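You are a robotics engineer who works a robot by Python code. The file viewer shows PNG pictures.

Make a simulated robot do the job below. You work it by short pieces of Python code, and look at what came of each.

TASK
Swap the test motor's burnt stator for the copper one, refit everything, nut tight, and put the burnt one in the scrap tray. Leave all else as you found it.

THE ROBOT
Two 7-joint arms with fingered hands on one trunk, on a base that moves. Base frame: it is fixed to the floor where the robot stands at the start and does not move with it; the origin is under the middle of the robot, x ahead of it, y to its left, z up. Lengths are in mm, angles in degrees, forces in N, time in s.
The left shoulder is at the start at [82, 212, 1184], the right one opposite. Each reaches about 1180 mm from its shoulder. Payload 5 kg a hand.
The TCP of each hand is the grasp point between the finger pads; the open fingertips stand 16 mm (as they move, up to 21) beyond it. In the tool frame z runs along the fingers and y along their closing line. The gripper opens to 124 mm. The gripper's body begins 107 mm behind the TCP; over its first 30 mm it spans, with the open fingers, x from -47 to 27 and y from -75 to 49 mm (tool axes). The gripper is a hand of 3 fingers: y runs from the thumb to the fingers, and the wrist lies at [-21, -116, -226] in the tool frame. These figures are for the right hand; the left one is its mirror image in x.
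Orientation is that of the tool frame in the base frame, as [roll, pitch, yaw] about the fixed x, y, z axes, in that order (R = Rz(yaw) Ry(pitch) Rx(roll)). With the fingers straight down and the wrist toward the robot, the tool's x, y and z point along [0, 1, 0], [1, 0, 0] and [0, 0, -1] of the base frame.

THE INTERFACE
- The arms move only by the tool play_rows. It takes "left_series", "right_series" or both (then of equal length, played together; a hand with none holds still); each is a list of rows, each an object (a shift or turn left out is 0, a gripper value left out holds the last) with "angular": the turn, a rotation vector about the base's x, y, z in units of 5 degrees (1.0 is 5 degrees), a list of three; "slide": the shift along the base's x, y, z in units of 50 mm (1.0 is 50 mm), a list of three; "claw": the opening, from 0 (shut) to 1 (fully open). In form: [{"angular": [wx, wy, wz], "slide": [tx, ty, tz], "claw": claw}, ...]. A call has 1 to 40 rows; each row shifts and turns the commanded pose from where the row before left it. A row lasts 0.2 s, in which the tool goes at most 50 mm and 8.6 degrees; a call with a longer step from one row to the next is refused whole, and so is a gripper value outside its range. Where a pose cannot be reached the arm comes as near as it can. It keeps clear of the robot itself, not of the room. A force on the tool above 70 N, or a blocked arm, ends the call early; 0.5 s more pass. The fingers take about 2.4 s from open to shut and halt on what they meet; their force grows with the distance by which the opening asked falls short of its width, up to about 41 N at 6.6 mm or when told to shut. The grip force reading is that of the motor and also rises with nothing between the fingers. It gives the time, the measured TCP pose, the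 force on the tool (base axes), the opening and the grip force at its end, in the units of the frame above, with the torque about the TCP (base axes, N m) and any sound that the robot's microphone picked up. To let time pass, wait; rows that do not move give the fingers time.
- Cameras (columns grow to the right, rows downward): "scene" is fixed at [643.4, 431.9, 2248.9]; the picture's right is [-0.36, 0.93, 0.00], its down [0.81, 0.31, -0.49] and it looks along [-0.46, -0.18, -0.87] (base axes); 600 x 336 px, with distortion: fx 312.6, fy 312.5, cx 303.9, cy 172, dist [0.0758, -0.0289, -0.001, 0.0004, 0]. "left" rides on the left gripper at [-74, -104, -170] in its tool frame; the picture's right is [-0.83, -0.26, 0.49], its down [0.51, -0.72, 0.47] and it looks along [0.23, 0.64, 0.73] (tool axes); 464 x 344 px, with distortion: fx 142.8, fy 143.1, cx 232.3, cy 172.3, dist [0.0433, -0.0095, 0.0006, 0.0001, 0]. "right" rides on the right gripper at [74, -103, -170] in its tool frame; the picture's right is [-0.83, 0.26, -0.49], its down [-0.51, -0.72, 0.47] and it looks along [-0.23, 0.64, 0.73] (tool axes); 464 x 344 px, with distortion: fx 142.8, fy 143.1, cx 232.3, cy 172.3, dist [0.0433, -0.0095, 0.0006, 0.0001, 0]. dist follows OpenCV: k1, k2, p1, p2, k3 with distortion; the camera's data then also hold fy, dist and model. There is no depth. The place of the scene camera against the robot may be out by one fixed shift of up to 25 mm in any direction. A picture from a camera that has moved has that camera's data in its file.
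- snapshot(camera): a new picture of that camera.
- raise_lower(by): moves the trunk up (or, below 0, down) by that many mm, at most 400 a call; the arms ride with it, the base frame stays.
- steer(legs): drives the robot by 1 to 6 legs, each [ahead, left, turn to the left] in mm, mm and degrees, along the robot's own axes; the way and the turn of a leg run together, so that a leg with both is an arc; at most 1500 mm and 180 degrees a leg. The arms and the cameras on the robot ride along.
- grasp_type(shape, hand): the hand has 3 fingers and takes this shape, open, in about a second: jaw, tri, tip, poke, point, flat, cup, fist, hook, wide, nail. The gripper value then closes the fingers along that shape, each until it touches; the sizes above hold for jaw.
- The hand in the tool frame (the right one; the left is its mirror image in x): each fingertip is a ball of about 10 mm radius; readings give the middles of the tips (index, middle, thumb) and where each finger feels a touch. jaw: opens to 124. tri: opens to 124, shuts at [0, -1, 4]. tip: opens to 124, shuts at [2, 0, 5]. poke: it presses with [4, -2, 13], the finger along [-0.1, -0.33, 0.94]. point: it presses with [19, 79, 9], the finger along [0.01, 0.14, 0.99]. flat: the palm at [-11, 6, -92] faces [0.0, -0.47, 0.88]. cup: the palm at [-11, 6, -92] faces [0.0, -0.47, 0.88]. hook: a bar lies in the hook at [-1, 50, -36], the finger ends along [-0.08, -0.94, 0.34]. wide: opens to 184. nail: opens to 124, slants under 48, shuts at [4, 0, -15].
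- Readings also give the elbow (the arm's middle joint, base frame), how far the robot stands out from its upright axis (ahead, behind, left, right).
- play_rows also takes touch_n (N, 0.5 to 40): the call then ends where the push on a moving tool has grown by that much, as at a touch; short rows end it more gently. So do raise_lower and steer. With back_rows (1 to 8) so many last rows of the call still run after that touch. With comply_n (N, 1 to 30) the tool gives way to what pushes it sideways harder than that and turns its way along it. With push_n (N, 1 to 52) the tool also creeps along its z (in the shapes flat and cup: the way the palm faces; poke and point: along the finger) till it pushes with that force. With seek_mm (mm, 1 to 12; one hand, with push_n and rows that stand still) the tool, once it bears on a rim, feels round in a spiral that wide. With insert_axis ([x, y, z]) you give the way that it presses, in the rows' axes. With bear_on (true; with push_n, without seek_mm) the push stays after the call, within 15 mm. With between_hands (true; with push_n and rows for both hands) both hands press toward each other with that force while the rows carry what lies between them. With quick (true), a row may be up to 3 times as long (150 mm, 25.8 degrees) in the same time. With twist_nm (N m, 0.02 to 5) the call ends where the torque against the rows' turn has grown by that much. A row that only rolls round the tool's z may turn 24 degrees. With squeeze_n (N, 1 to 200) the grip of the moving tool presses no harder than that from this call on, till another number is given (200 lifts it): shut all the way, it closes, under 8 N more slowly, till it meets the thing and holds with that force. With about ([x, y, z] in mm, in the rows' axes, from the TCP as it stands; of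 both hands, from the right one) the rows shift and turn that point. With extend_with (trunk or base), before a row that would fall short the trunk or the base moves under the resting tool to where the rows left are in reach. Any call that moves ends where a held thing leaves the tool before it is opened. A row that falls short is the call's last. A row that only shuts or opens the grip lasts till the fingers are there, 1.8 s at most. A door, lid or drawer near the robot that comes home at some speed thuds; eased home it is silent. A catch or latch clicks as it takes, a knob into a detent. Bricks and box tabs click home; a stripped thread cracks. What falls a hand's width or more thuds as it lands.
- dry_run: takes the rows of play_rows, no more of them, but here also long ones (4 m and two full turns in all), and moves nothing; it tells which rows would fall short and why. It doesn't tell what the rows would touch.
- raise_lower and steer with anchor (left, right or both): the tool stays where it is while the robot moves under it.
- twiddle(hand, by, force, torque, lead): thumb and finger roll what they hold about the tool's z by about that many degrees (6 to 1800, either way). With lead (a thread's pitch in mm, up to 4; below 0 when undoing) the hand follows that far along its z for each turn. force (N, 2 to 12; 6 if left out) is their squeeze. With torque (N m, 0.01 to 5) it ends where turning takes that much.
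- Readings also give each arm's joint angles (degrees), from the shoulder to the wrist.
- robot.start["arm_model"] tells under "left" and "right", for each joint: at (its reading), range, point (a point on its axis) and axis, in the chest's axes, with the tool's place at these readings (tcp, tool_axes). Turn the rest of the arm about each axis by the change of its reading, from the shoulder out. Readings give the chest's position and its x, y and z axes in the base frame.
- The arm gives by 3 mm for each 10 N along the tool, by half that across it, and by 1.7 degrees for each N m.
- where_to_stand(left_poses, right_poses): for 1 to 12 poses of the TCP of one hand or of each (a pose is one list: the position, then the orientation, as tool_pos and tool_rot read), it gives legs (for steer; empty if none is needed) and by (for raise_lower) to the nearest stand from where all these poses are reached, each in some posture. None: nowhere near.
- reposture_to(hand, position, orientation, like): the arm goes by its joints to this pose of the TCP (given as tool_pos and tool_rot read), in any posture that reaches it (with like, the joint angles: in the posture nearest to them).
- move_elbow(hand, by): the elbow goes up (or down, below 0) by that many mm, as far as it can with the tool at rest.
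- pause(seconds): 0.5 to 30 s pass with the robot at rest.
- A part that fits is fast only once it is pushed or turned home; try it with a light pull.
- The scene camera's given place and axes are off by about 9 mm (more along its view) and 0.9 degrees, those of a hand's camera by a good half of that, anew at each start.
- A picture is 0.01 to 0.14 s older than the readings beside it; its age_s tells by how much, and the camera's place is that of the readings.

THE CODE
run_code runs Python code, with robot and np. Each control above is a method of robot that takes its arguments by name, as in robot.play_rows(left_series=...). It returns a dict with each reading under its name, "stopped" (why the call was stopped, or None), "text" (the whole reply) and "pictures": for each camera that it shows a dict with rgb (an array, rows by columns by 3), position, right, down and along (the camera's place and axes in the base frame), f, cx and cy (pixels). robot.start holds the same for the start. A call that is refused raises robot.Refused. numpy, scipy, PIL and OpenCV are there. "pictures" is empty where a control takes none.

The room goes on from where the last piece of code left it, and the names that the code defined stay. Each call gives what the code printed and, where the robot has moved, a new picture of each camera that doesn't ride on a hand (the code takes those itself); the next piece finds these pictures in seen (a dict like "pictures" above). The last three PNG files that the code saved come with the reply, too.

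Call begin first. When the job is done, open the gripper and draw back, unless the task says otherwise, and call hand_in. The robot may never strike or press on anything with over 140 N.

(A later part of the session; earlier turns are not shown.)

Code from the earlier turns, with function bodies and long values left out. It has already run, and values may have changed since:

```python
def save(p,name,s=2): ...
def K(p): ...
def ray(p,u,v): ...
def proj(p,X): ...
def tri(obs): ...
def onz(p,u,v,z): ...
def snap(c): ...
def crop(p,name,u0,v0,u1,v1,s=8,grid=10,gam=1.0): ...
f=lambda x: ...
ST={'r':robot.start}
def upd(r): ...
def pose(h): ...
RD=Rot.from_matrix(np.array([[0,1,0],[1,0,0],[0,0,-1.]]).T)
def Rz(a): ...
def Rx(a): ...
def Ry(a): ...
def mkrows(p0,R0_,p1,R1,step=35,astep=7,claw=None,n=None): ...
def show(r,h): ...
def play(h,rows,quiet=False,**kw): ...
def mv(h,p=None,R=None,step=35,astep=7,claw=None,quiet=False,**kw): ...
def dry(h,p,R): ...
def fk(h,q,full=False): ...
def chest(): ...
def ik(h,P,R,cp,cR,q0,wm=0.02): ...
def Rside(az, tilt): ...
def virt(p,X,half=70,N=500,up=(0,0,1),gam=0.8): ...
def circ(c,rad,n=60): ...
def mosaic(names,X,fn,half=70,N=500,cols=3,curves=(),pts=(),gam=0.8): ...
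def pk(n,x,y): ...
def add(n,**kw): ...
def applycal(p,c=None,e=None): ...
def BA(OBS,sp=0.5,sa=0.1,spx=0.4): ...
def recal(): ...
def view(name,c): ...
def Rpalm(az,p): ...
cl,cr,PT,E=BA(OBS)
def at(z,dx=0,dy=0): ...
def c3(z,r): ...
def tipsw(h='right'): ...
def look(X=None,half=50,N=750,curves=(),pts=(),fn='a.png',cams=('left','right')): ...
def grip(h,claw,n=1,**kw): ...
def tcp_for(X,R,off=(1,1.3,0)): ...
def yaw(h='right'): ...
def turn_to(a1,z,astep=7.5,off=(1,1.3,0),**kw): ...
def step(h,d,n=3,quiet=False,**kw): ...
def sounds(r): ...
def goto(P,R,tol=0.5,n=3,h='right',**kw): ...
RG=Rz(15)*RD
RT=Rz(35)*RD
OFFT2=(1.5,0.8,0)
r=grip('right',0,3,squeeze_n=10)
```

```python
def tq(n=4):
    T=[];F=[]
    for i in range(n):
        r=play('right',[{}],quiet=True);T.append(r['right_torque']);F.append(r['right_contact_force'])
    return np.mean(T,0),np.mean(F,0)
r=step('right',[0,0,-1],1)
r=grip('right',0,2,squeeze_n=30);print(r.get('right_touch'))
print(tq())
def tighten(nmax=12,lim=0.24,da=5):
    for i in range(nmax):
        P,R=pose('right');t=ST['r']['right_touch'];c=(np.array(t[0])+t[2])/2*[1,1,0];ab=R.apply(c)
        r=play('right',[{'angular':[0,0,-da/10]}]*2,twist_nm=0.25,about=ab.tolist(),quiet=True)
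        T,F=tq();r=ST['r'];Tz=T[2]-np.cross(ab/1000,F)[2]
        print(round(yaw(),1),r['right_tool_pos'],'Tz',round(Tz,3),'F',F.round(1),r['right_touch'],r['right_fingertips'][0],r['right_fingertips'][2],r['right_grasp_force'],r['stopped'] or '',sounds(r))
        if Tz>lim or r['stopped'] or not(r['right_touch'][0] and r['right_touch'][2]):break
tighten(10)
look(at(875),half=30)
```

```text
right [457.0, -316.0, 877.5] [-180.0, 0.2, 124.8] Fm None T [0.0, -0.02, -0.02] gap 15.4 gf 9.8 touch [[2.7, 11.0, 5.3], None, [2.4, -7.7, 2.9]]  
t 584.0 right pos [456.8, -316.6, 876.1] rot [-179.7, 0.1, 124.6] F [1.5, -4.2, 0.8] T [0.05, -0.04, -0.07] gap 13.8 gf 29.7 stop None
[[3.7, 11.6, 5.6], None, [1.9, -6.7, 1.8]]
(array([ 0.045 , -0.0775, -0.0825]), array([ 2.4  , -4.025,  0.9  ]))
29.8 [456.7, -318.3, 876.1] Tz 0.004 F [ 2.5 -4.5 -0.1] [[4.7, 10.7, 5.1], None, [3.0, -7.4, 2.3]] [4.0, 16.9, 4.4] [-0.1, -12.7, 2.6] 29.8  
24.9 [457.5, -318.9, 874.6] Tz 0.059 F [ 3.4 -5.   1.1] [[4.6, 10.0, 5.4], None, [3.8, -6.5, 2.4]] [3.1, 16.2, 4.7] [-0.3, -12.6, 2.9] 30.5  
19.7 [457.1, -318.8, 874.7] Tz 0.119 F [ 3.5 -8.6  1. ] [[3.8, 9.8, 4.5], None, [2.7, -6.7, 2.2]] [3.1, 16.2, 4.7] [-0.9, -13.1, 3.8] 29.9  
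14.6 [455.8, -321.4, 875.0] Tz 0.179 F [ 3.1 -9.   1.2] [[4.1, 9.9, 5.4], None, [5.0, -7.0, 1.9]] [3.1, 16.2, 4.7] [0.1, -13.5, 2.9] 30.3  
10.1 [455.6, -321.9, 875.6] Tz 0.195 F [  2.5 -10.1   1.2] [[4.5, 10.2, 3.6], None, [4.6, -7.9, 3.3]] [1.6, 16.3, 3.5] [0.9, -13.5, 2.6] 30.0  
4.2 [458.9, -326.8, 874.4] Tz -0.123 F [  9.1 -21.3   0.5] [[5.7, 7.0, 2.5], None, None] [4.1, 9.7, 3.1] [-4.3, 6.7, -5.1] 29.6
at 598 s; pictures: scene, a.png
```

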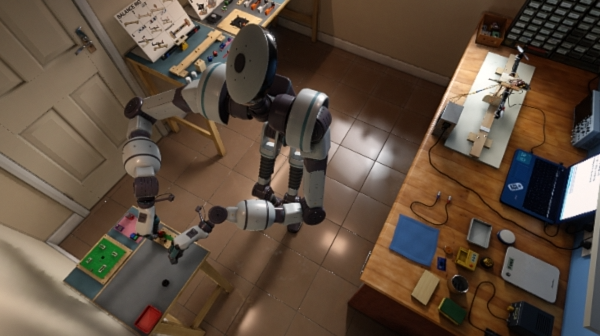

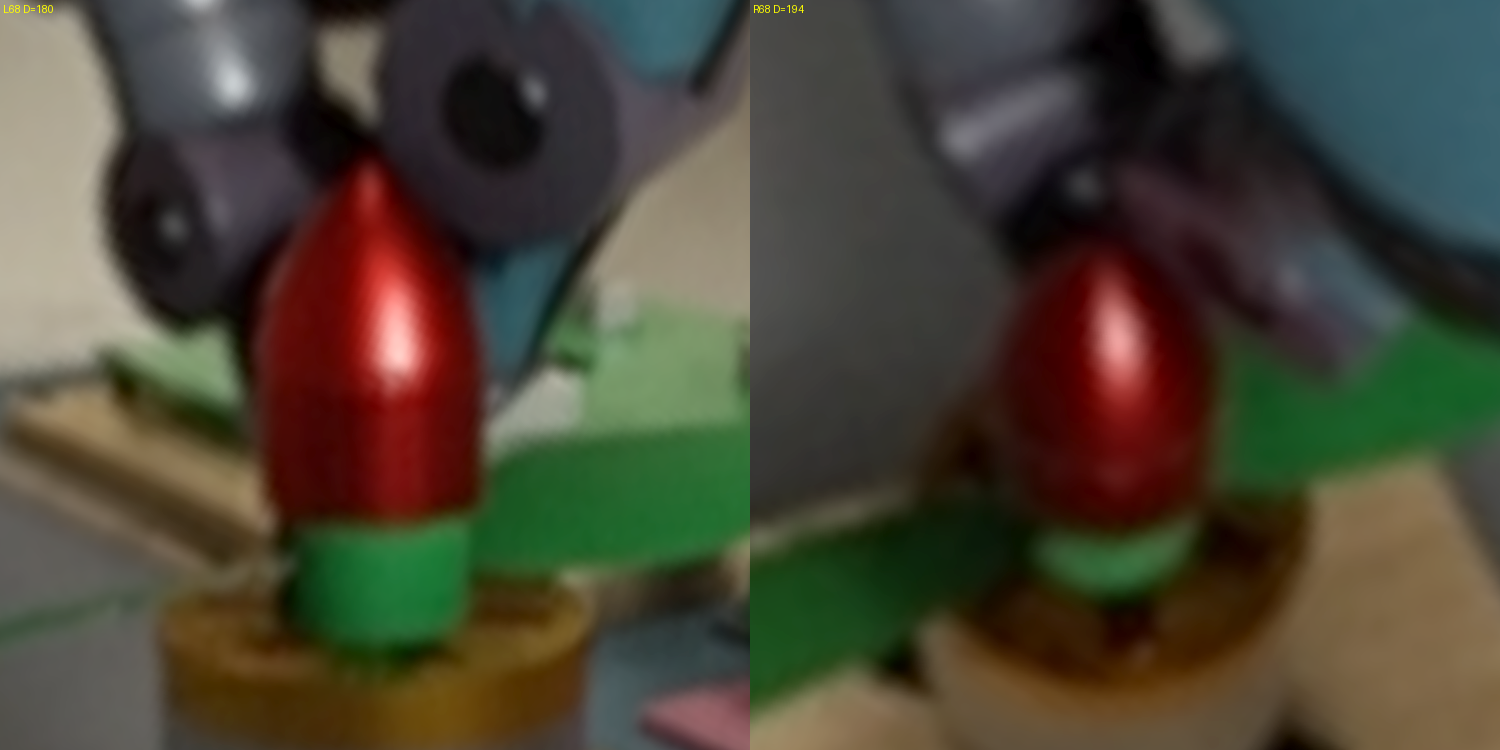

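```python
r=step('right',[2,-6,2],2)
r=mv('right',pose('right')[0]+[0,-2,45],step=8,touch_n=6)
r=grip('right',0.4,1,squeeze_n=10)
r=mv('right',[456,-314,945],Rz(15)*RD,step=10)
r=upd(robot.grasp_type(shape='tri',hand='right'))
for c in [0.3,0.2,0.14]:
    r=grip('right',c,1);print(c,r['right_fingertips'])
look(at(900),half=70,pts=list(tipsw()))
```

```text
right [459.6, -328.1, 874.2] [-179.7, 0.8, 94.0] Fm [10.59, -11.76, -3.06] T [0.0, -0.05, -0.03] gap 6.9 gf 30.0 touch None stopped in row 3 (right hand): the held thing left the tool; the commanded pose is now the measured one 
t 602.0 right pos [458.4, -328.1, 922.6] rot [-179.7, 0.7, 94.4] F [0.3, 0.2, -0.2] T [0.02, -0.01, 0.01] gap 0.0 gf 16.1 stop None
t 603.3 right pos [459.4, -329.2, 921.1] rot [-179.7, 0.6, 94.4] F [0.1, 0.1, -0.3] T [0.0, 0.0, 0.02] gap 48.6 gf 0.0 stop None
t 604.4 right pos [456.0, -314.2, 945.4] rot [180.0, 0.2, 104.7] F [-0.5, -0.2, 0.9] T [0.02, -0.01, -0.02] gap 48.5 gf 0.0 stop None
t 608.0 right pos [455.9, -314.2, 945.3] rot [180.0, 0.1, 104.6] F [0.2, -0.3, 0.1] T [-0.03, -0.01, 0.03] gap 36.1 gf 0.0 stop None
0.3 [[10.9, 29.6, 4.9], [-11.6, 28.3, 4.9], [-0.4, -29.7, 3.8]]
t 609.0 right pos [455.9, -314.2, 945.3] rot [180.0, 0.1, 104.6] F [-0.2, -0.2, -0.3] T [0.0, -0.02, -0.01] gap 25.0 gf 0.0 stop None
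0.2 [[12.1, 21.6, 5.1], [-11.7, 21.9, 5.5], [-0.1, -21.5, 2.5]]
t 610.6 right pos [455.9, -314.3, 945.3] rot [180.0, 0.1, 104.6] F [-0.3, 0.9, -0.3] T [-0.04, -0.02, 0.0] gap 15.5 gf 0.1 stop None
0.14 [[11.7, 18.9, 4.5], [-12.0, 18.5, 4.5], [0.5, -19.1, 3.8]]
at 611 s; pictures: scene, a.png
```

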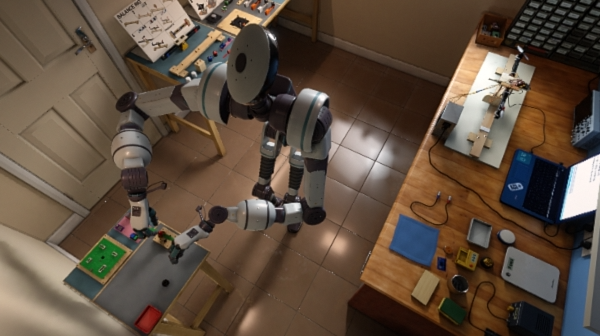

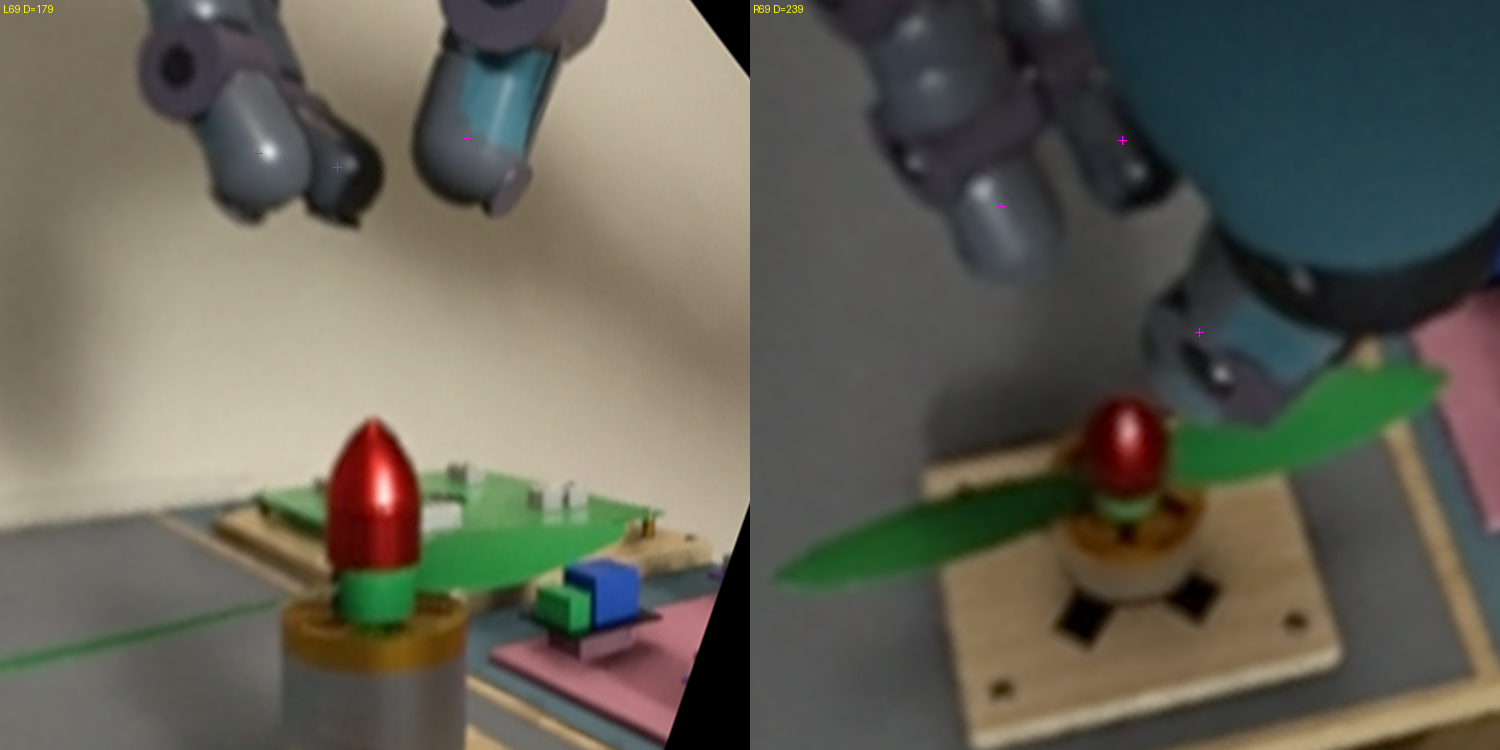

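```python
RT=Rz(22)*RD;OFF3=(0,3,0)
r=grip('right',0.26,1)
r=mv('right',tcp_for(at(905),RT,OFF3),RT,step=10)
r=goto(tcp_for(at(902),RT,OFF3),RT,n=2)
r=mv('right',tcp_for(at(877.5),RT,OFF3),RT,step=4,touch_n=3)
r=goto(tcp_for(at(877.5),RT,OFF3),RT,n=2,tol=1.0)
r=grip('right',0,3,squeeze_n=10);print(r.get('right_touch'),r['right_fingertips'],r['right_mean force'])
look(at(875),half=35)
```

```text
t 611.9 right pos [456.0, -314.3, 945.4] rot [180.0, 0.1, 104.6] F [-0.4, -0.5, 0.5] T [0.01, -0.03, 0.01] gap 28.8 gf 0.0 stop None
t 613.3 right pos [452.1, -314.3, 905.5] rot [-180.0, 0.2, 112.4] F [0.0, 0.1, -0.5] T [-0.02, -0.01, 0.01] gap 28.8 gf 0.1 stop None
t 614.3 right pos [453.5, -312.3, 901.9] rot [179.6, 0.2, 111.8] F [0.4, 1.1, 0.5] T [0.02, 0.0, 0.02] gap 28.8 gf 0.2 stop None
t 616.0 right pos [454.7, -315.4, 877.3] rot [-179.7, 0.2, 112.4] F [-0.3, 0.5, -0.1] T [-0.01, -0.03, 0.05] gap 28.8 gf 0.1 stop None
t 617.2 right pos [453.6, -315.7, 876.6] rot [-179.8, 0.1, 111.8] F [0.7, -1.3, 0.0] T [-0.02, 0.0, -0.02] gap 28.8 gf 0.1 stop None
t 619.1 right pos [453.6, -315.7, 876.4] rot [-179.8, 0.1, 111.8] F [-0.6, -0.5, -0.3] T [-0.01, -0.02, 0.04] gap 9.2 gf 8.6 stop None
[[7.9, 10.0, 5.6], [-4.7, 10.3, 4.2], [1.4, -5.8, 2.8]] [[13.0, 16.1, 5.1], [-11.9, 13.4, 3.8], [-0.1, -14.0, 3.5]] [0.57, 0.29, 0.04]
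at 619 s; pictures: scene, a.png
```

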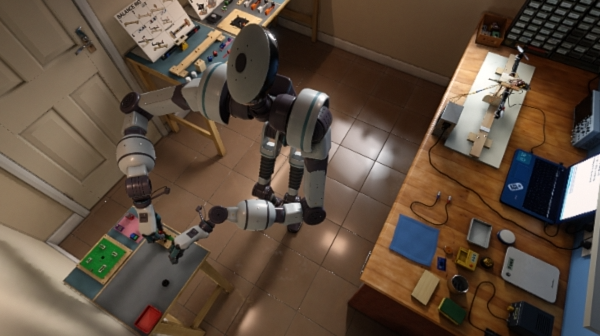

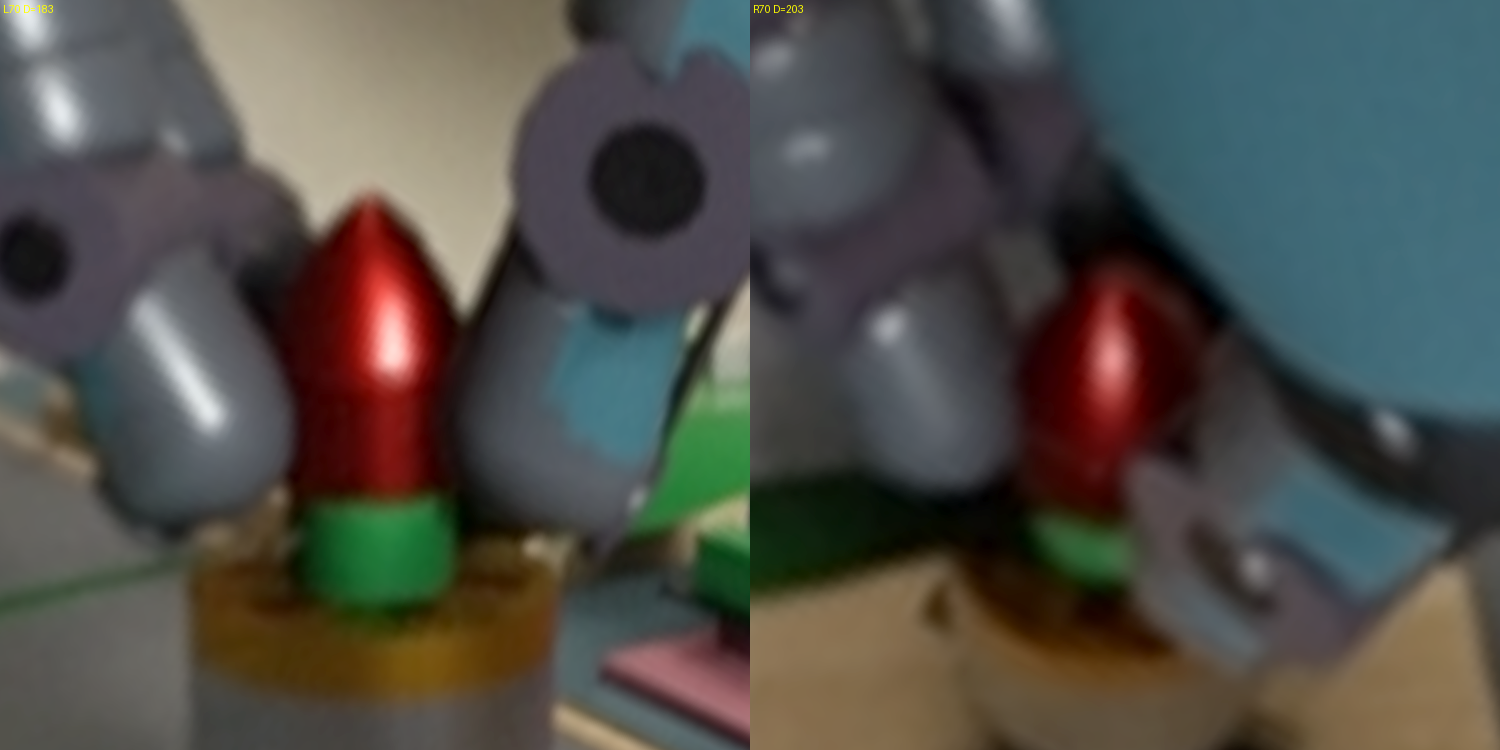

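```python
r=grip('right',0,2,squeeze_n=30);print(r.get('right_touch'))
T,F=tq();print(T,F)
for i in range(9):
    P,R=pose('right');ab=R.apply([1.3,3.5,0])
    sl=np.clip(F*[0.06,0.06,0],-0.4,0.4)/50
    r=play('right',[{'angular':[0,0,-0.4],'slide':(sl/2).tolist()}]*2,twist_nm=0.25,about=ab.tolist(),quiet=True)
    T,F=tq();r=ST['r'];Tz=T[2]-np.cross(ab/1000,F)[2]
    print(round(yaw(),1),r['right_tool_pos'],'Tz',round(Tz,3),'F',F.round(1),r['right_touch'],r['right_fingertips'],r['right_grasp_force'],r['stopped'] or '',sounds(r))
    if Tz>0.26 or r['stopped'] or not all(r['right_touch']) or np.linalg.norm(F)>9:break
look(at(875),half=35)
```

```text
t 620.2 right pos [453.5, -315.7, 876.8] rot [-179.9, 0.0, 111.9] F [-2.7, -1.2, -0.5] T [0.05, -0.02, 0.08] gap 6.2 gf 29.6 stop None
[[8.0, 9.8, 4.9], [-6.3, 5.6, 2.0], [1.0, -5.3, 3.3]]
[ 0.06  -0.015  0.055] [-3.225 -0.85  -0.075]
18.2 [453.0, -315.6, 877.2] Tz 0.062 F [-4.1 -0.8  0.4] [[9.2, 9.8, 5.0], [-7.4, 7.4, 3.2], [0.5, -6.4, 2.6]] [[13.9, 14.4, 4.6], [-12.5, 8.7, 4.5], [-0.8, -12.9, 2.4]] 30.2  
14.1 [452.7, -315.3, 877.1] Tz 0.082 F [-1.7 -0.3 -0. ] [[10.5, 10.4, 4.3], [-6.3, 7.1, 3.4], [0.8, -4.5, 2.9]] [[12.7, 13.9, 5.0], [-12.0, 10.0, 3.7], [0.3, -12.8, 3.0]] 30.0  
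9.9 [452.2, -315.8, 875.8] Tz 0.072 F [-1.5 -0.8 -0.1] [[11.0, 10.0, 4.6], [-6.9, 7.1, 4.7], [0.7, -4.9, 3.4]] [[16.4, 11.6, 3.8], [-11.8, 10.9, 3.8], [0.6, -12.2, 3.1]] 29.8  
6.1 [450.8, -313.5, 877.0] Tz 0.092 F [ 0.8  2.2 -0.5] [[7.3, 8.4, 5.1], [-8.2, 6.6, 3.8], [2.0, -5.0, 2.9]] [[12.5, 14.2, 4.9], [-12.9, 9.7, 4.5], [3.2, -12.8, 3.3]] 30.1  
2.1 [451.9, -312.5, 877.2] Tz 0.02 F [-1.1  4.8 -0.2] [[8.1, 8.6, 5.3], [-8.4, 7.4, 4.0], [0.7, -5.0, 2.2]] [[12.5, 14.2, 4.9], [-12.7, 11.8, 4.0], [1.1, -12.0, 3.1]] 29.8  
-2.0 [451.9, -312.3, 877.0] Tz -0.1 F [-2.   4.2 -0.5] [[9.2, 8.2, 4.7], [-8.5, 6.5, 4.6], [0.6, -4.7, 2.1]] [[13.1, 11.6, 3.8], [-12.1, 11.6, 5.4], [-0.8, -13.0, 2.9]] 29.9  
-6.1 [452.3, -312.5, 876.3] Tz 0.002 F [1.5 5.  0.2] [[8.3, 9.0, 4.3], [-7.7, 8.6, 5.3], [0.3, -5.4, 2.2]] [[13.1, 11.6, 3.8], [-11.6, 13.0, 4.7], [-0.6, -13.2, 3.4]] 29.6  
-9.8 [452.1, -311.9, 876.4] Tz 0.067 F [ 1.4  3.9 -0.1] [[7.0, 9.6, 4.0], [-8.3, 9.5, 5.4], [-0.3, -5.1, 1.7]] [[12.0, 11.7, 4.1], [-13.6, 12.4, 5.0], [-0.6, -11.3, 3.1]] 29.6  
-13.8 [452.3, -310.7, 877.6] Tz 0.134 F [ 1.8  4.6 -0.1] [[6.4, 9.3, 3.8], [-7.6, 10.9, 4.0], [-0.1, -5.7, 2.5]] [[12.0, 11.7, 4.1], [-14.4, 12.6, 3.8], [-1.7, -12.3, 3.3]] 29.8
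at 642 s; pictures: scene, a.png
```

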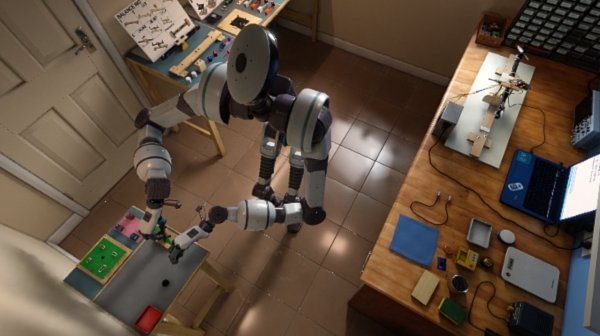

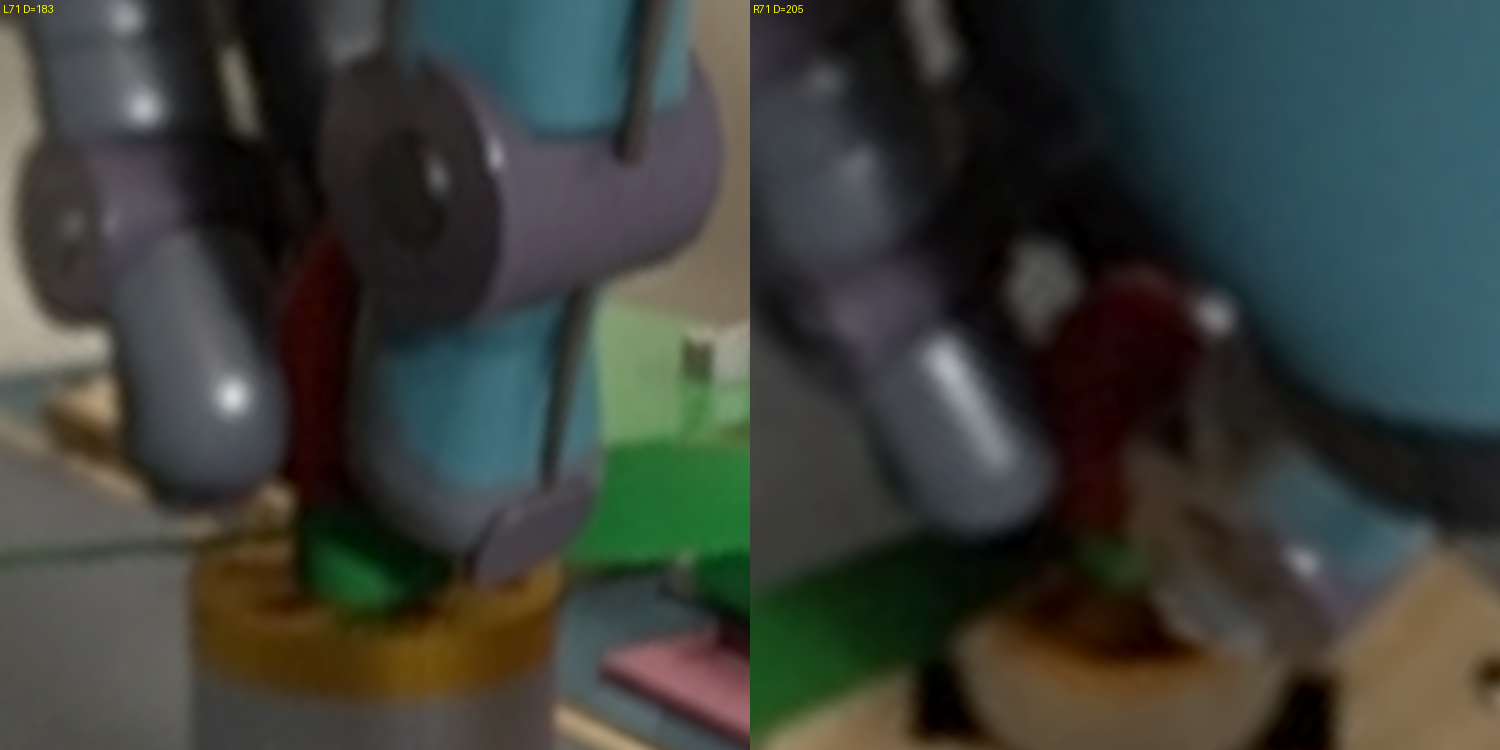

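```python
r=play('right',[{'claw':c} for c in [0.12,0.18,0.24,0.28]]+[{}]*2,squeeze_n=10);print(sounds(r))
r=mv('right',pose('right')[0]+[0,0,40],step=8,touch_n=5)
r=mv('right',at(935),Rz(20)*RD,step=10)
r=upd(robot.grasp_type(shape='tip',hand='right'))
r=grip('right',0.27,1)
view('Ls','left');view('Rs','right')
mosaic(['Lr','Ls','L11'],at(865),'a.png',half=35,N=600,curves=[c3(864.3,9)],pts=[at(891)])
mosaic(['Rr','Rs'],at(860),'b.png',half=95,N=750,curves=[[PT['TL'],PT['TR']]])
```

```text
t 645.2 right pos [452.4, -310.4, 877.5] rot [179.9, 0.0, 76.3] F [0.4, 0.2, 0.5] T [0.0, 0.0, 0.01] gap 35.6 gf 0.0 stop None

t 647.3 right pos [452.6, -312.1, 918.1] rot [-180.0, 0.1, 75.8] F [-0.4, -0.1, -0.2] T [0.04, -0.02, 0.0] gap 35.6 gf 0.0 stop None
t 648.8 right pos [455.9, -314.5, 934.2] rot [-179.7, -0.2, 110.2] F [-0.6, -0.1, 0.1] T [0.02, 0.01, 0.01] gap 35.6 gf 0.1 stop None
t 652.9 right pos [455.8, -314.4, 934.2] rot [-179.8, -0.4, 110.0] F [-0.8, 0.6, -0.5] T [0.03, 0.01, -0.03] gap 32.3 gf 0.1 stop None
at 653 s; pictures: scene, a.png, b.png
```

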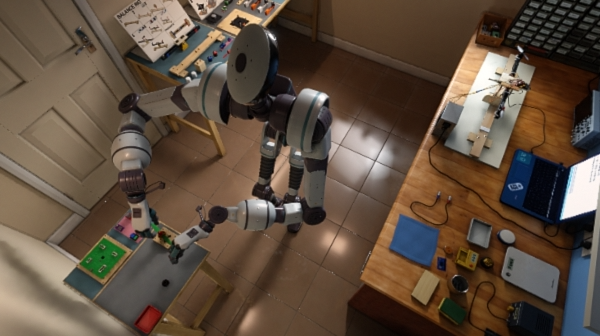

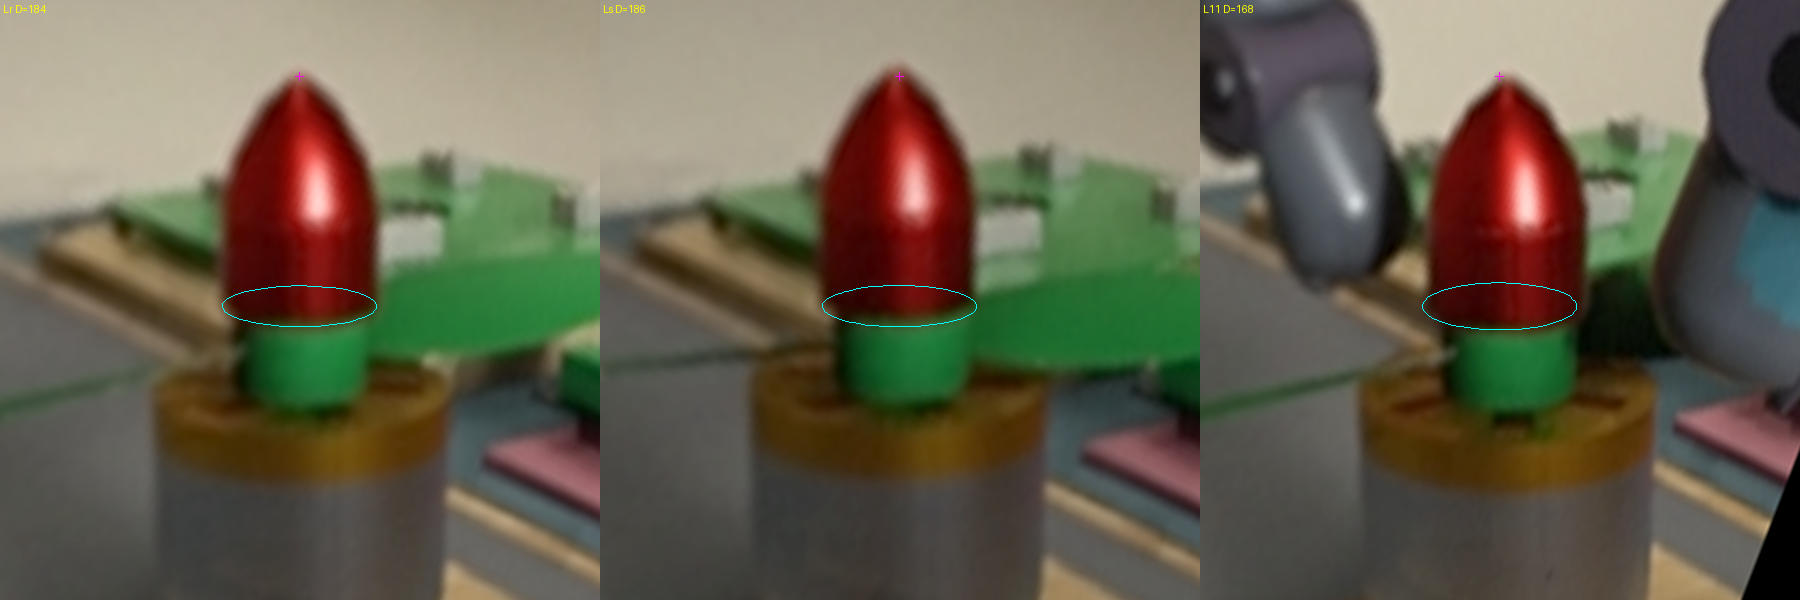

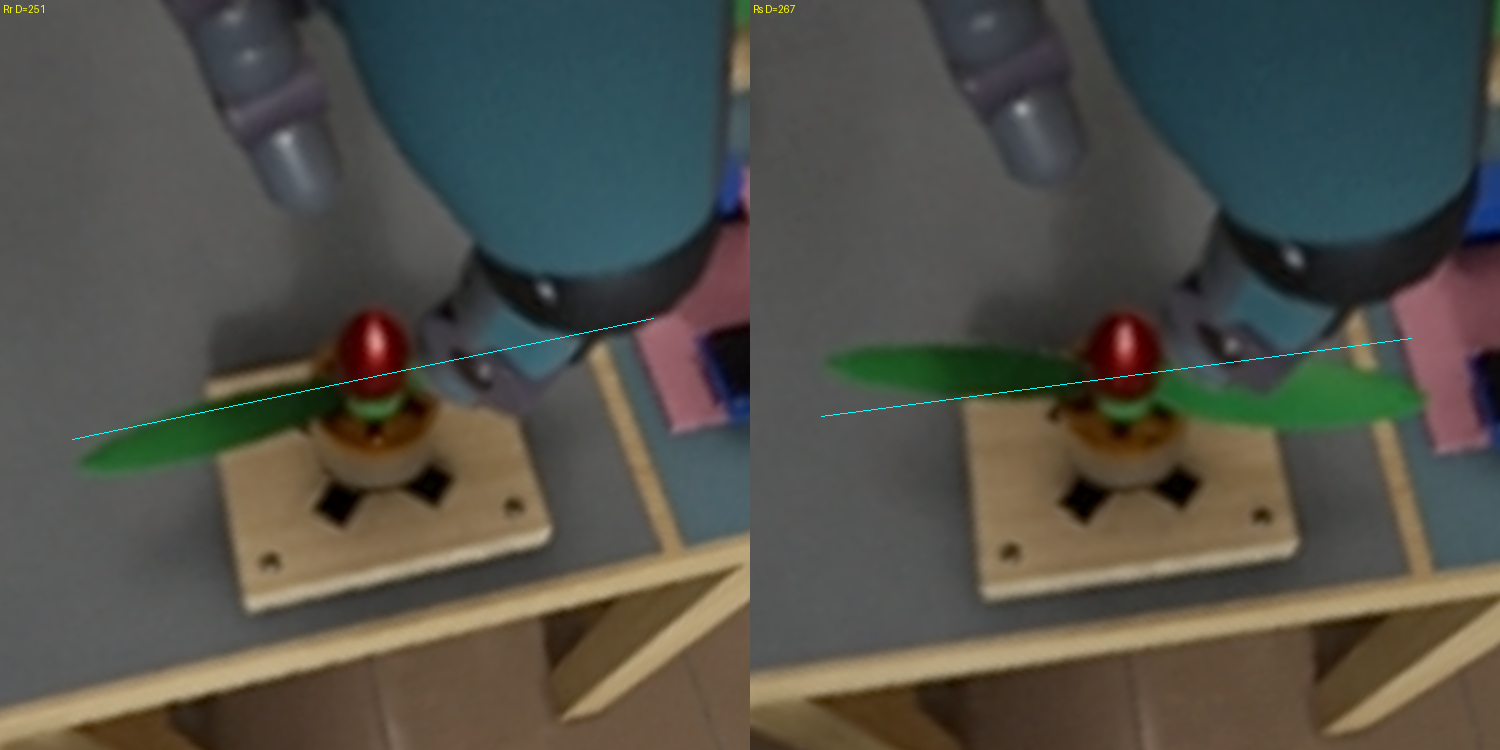

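```python
LOG=[]
def tq(n=3):
    T=[];F=[]
    for i in range(n):
        r=play('right',[{}],quiet=True);T.append(r['right_torque']);F.append(r['right_contact_force'])
        if sounds(r):print(sounds(r))
    return np.mean(T,0),np.mean(F,0)
RT=Rz(28)*RD;OFFT2=(1.0,1.2,0)
r=mv('right',tcp_for(at(903),RT,OFFT2),RT,step=10)
r=goto(tcp_for(at(900),RT,OFFT2),RT,n=2)
r=mv('right',tcp_for(at(878),RT,OFFT2),RT,step=4,touch_n=3)
r=goto(tcp_for(at(878),RT,OFFT2),RT,n=2,tol=1.0)
r=grip('right',0,2,squeeze_n=10);print(r.get('right_touch'),r['right_fingertips'])
r=grip('right',0,2,squeeze_n=28);print(r.get('right_touch'),r['right_fingertips'])
T,F=tq();print(T,pose('right')[1].inv().apply(F))
look(at(875),half=30)
```

```text
t 654.0 right pos [455.0, -313.4, 903.7] rot [179.9, 0.3, 118.4] F [-0.1, 0.0, 0.3] T [-0.02, 0.03, 0.02] gap 31.9 gf 0.0 stop None
t 655.1 right pos [455.5, -315.8, 899.4] rot [-179.6, 0.1, 117.9] F [-0.2, 0.0, -0.3] T [0.03, -0.03, -0.03] gap 31.9 gf 0.0 stop None
t 656.7 right pos [454.6, -315.8, 878.4] rot [179.9, 0.2, 117.9] F [0.2, -0.2, 0.0] T [-0.03, 0.01, -0.01] gap 31.9 gf 0.1 stop None
t 657.9 right pos [454.6, -315.8, 877.7] rot [179.9, 0.0, 118.1] F [1.0, 0.5, -0.1] T [-0.02, 0.02, 0.01] gap 31.9 gf 0.1 stop None
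t 659.8 right pos [453.9, -314.1, 877.6] rot [179.8, 0.0, 118.2] F [2.5, 2.6, 0.4] T [0.06, -0.04, 0.03] gap 12.1 gf 10.4 stop None
[[-0.4, 11.0, 6.4], None, [1.9, -7.6, 3.1]] [[2.9, 16.8, 6.3], [-12.8, -2.9, -67.6], [-0.6, -16.9, 3.5]]
t 660.5 right pos [454.0, -314.3, 877.3] rot [179.6, -0.1, 118.1] F [2.5, 2.4, -0.4] T [0.06, -0.1, 0.01] gap 11.5 gf 28.3 stop None
[[2.1, 10.9, 4.5], None, [1.1, -7.6, 3.4]] [[4.0, 15.7, 5.2], [-10.9, -3.1, -71.0], [-0.6, -15.5, 3.2]]
[ 0.06666667 -0.08666667  0.02      ] [0.25462773 2.9287847  0.05422572]
at 662 s; pictures: scene, a.png
```

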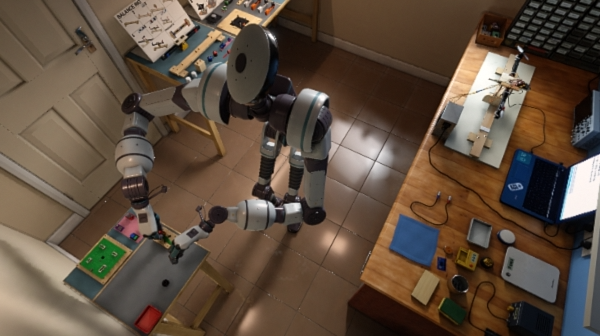

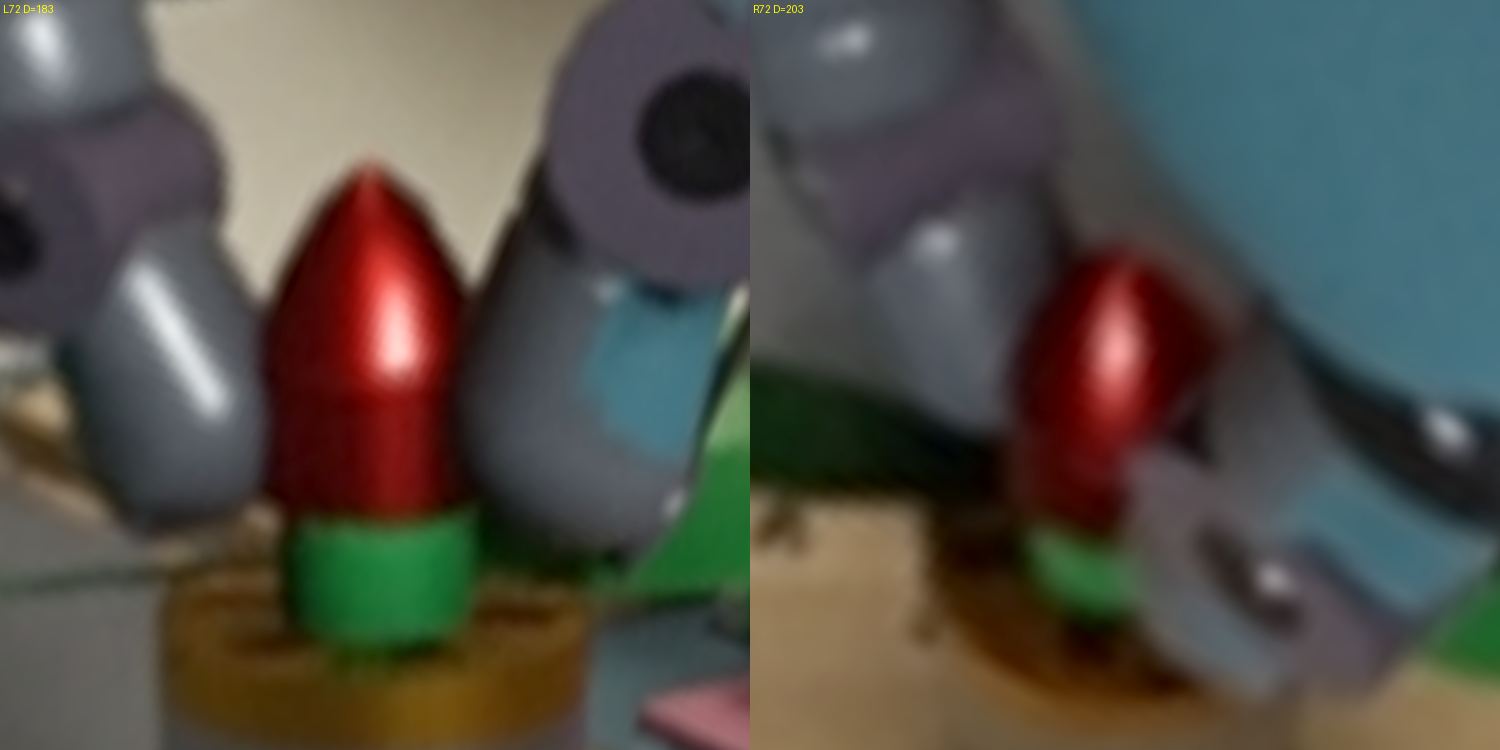

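```python
def tighten2(n,lim=0.25,da=4):
    T,F=tq(2)
    for i in range(n):
        P,R=pose('right');ab=R.apply([1.3,1.5,0]);Ft=R.inv().apply(F)
        sl=R.apply([np.clip(-0.12*Ft[0],-0.7,0.7),np.clip(0.07*Ft[1],-0.4,0.4),0])/50
        r=play('right',[{'angular':[0,0,-da/10],'slide':(sl/2).tolist()}]*2,twist_nm=0.25,about=ab.tolist(),quiet=True);s=sounds(r);st=r['stopped']
        T,F=tq();r=ST['r'];Tz=T[2]-np.cross(ab/1000,F)[2];Ft=pose('right')[1].inv().apply(F)
        print(round(yaw(),1),r['right_tool_pos'],'Tz',round(Tz,3),'Ft',Ft.round(1),r['right_touch'],r['right_fingertips'][0],r['right_fingertips'][2],r['right_grasp_force'],st or '',s)
        if Tz>lim or st or not(r['right_touch'][0] and r['right_touch'][2]) or abs(Ft[0])>7:break
tighten2(12)
look(at(875),half=30)
```

```text
24.4 [455.3, -313.2, 877.7] Tz 0.202 Ft [ 2.   3.4 -0.1] [[0.7, 11.6, 4.7], None, [0.0, -8.1, 3.0]] [1.6, 16.3, 4.6] [-1.0, -15.3, 3.6] 27.5  
20.3 [455.2, -312.7, 877.8] Tz 0.2 Ft [3.1 3.4 0. ] [[0.2, 11.1, 5.8], None, [-0.3, -8.6, 2.4]] [1.6, 16.3, 4.6] [-1.1, -15.0, 2.8] 27.8  
16.3 [454.6, -313.7, 876.8] Tz 0.155 Ft [2.2 0.9 0.2] [[0.9, 9.9, 5.2], None, [-1.5, -8.6, 2.6]] [1.6, 16.3, 4.6] [-0.6, -15.6, 2.6] 27.9  
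11.9 [455.6, -317.3, 877.4] Tz 0.06 Ft [-5.  -0.3  0.6] [[3.8, 9.8, 5.2], None, [2.9, -8.4, 2.8]] [1.6, 16.3, 4.6] [2.1, -15.9, 2.5] 28.1  
7.8 [455.1, -316.5, 877.2] Tz 0.071 Ft [-5.3 -2.  -0.1] [[2.6, 10.4, 4.7], None, [1.5, -8.2, 2.6]] [1.6, 16.3, 4.6] [1.3, -14.7, 3.3] 27.9  
4.0 [455.1, -315.3, 877.7] Tz 0.033 Ft [-5.6  1.3 -0. ] [[2.6, 9.6, 5.1], None, [0.8, -8.1, 3.1]] [1.6, 16.3, 4.6] [0.2, -14.7, 3.7] 27.8  
-0.2 [454.8, -314.9, 877.4] Tz 0.064 Ft [-5.3  2.3  0.1] [[2.1, 9.7, 5.6], None, [0.0, -8.5, 3.6]] [1.6, 16.3, 4.6] [-1.1, -15.1, 2.8] 27.9  
-4.0 [454.9, -314.4, 877.2] Tz 0.109 Ft [-6.4 -0.  -0.7] [[2.1, 10.1, 5.1], None, [-1.5, -7.3, 2.3]] [1.6, 16.3, 4.6] [-1.1, -15.1, 2.8] 27.9  
-8.0 [455.3, -312.8, 877.1] Tz 0.148 Ft [-5.3  0.6 -0.2] [[2.7, 9.7, 5.1], None, [0.3, -8.5, 2.6]] [2.2, 15.0, 4.7] [-1.1, -15.1, 2.8] 28.4  
-11.8 [455.6, -313.6, 877.4] Tz 0.207 Ft [-5.9  1.6 -0.4] [[0.3, 10.0, 5.9], None, [0.5, -7.8, 3.4]] [2.2, 15.0, 4.7] [-1.1, -15.1, 2.8] 27.4  
-15.8 [455.4, -313.0, 877.1] Tz 0.287 Ft [-5.9  1.3  0.1] [[1.4, 9.2, 4.9], None, [0.9, -9.0, 3.0]] [1.2, 15.8, 5.1] [-1.1, -15.1, 2.8] 28.4
at 681 s; pictures: scene, a.png
```

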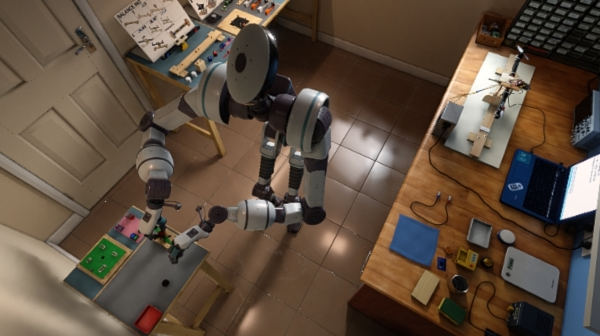

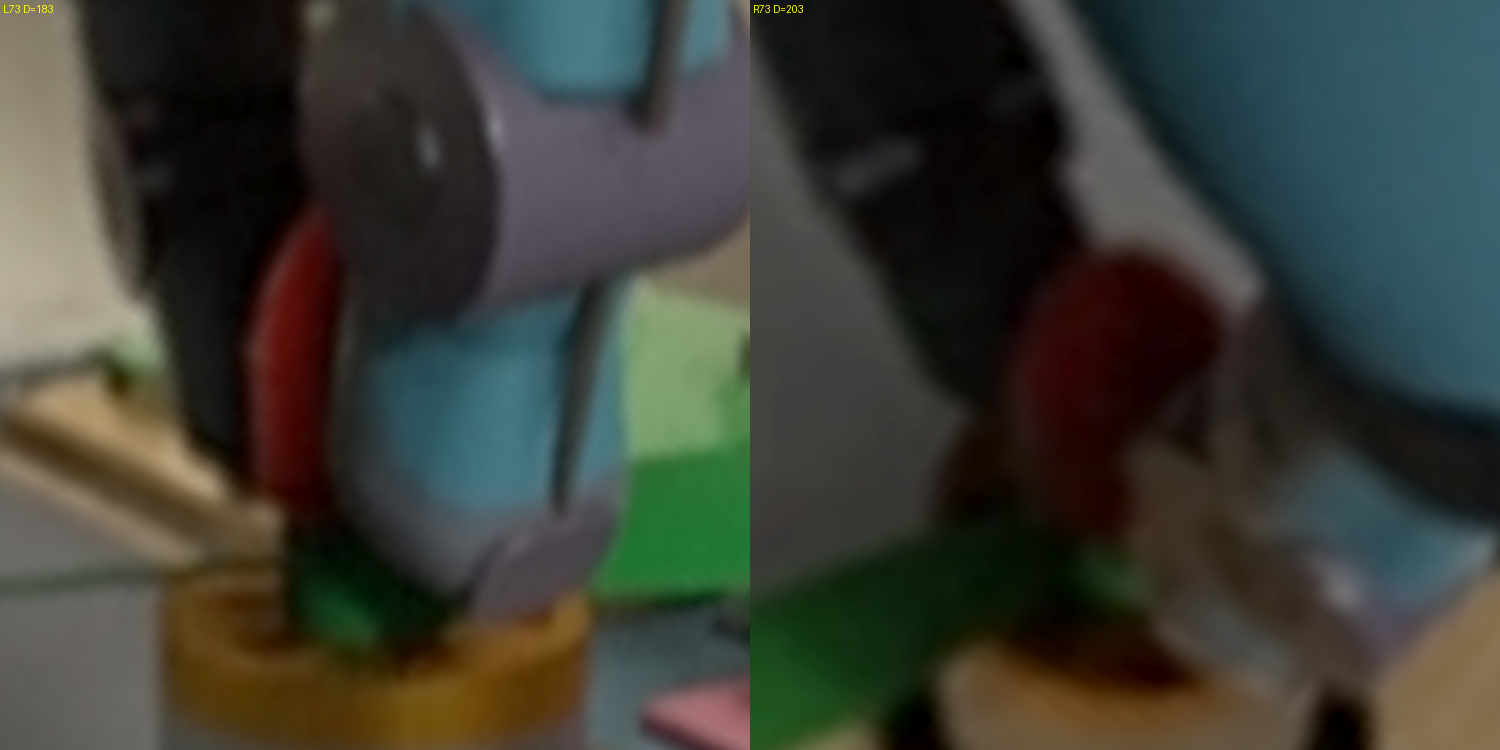

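```python
r=upd(robot.pause(seconds=2));print(r['text'])
print(tq(5))
r=play('right',[{'claw':c} for c in [0.14,0.18,0.24,0.28]]+[{}]*2,squeeze_n=10);print(sounds(r))
r=mv('right',pose('right')[0]+[0,0,40],step=8,touch_n=5)
r=mv('right',at(940),Rz(20)*RD,step=10)
view('Lt','left');view('Rt','right')
mosaic(['Ls','Lt','L11'],at(865),'a.png',half=35,N=600,curves=[c3(864.3,9)],pts=[at(891)])
mosaic(['Rs','Rt'],at(860),'b.png',half=95,N=750,curves=[[PT['TL'],PT['TR']]])
```

```text
time_s: 682.5
left_tool_pos: [534.5, -183.7, 877.9]
left_tool_rot: [132.1, 0.2, 72.8]
left_contact_force: [0.3, 0.0, -0.7]
left_mean force: [-0.14, -0.23, -0.02]
left_torque: [-0.01, 0.02, -0.01]
left_finger_gap: 0.2
left_grasp_force: 40.3
left_shape: jaw
left_fingertips: [[-8.5, 4.5, 4.4], [10.5, 2.1, 2.8], [-1.4, -4.9, 1.6]]
left_joint angles: [41.1, 11.9, -56.4, 108.6, -44.0, -49.5, 61.5]
left_elbow: [87.9, 281.3, 842.0]
right_tool_pos: [460.0, -310.2, 876.8]
right_tool_rot: [179.5, 0.0, 73.9]
right_contact_force: [15.2, 0.5, -0.3]
right_mean force: [3.63, -4.8, -0.05]
right_torque: [-0.02, 0.0, -0.04]
right_finger_gap: 7.1
right_grasp_force: 0.0
right_shape: tip
right_fingertips: [[3.1, 11.2, 4.3], [-12.2, -2.6, -70.6], [14.2, 6.5, -4.6]]
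right_joint angles: [34.6, 52.0, -22.5, 128.7, 23.4, -87.3, 57.0]
right_elbow: [16.6, -579.3, 992.6]
trunk travel left (down, up): [-475.0, 88.0]
robot x, y, heading: [-138.2, -0.6, 0.1]
stands out: [700.0, 260.0, 362.0, 676.0]
chest position: [-94.5, 0.4, 1292.3]
chest axes: [[0.9204, 0.0001, -0.3909], [-0.0002, 1.0, -0.0003], [0.3909, 0.0004, 0.9204]]
(array([ 0.004, -0.028,  0.006]), array([6.28, 2.94, 0.24]))
t 688.8 right pos [458.5, -307.1, 880.7] rot [179.5, -0.1, 73.9] F [0.1, -0.8, 0.5] T [0.0, 0.01, -0.01] gap 33.9 gf 0.2 stop None

t 690.8 right pos [457.5, -307.8, 918.3] rot [179.5, -0.1, 73.9] F [0.3, -0.5, -0.3] T [0.02, 0.0, 0.01] gap 33.7 gf 0.0 stop None
t 692.5 right pos [455.8, -313.6, 941.3] rot [-179.8, -0.2, 109.9] F [0.1, -0.3, -0.8] T [0.0, -0.04, 0.02] gap 33.7 gf 0.1 stop None
at 692 s; pictures: scene, a.png, b.png
```

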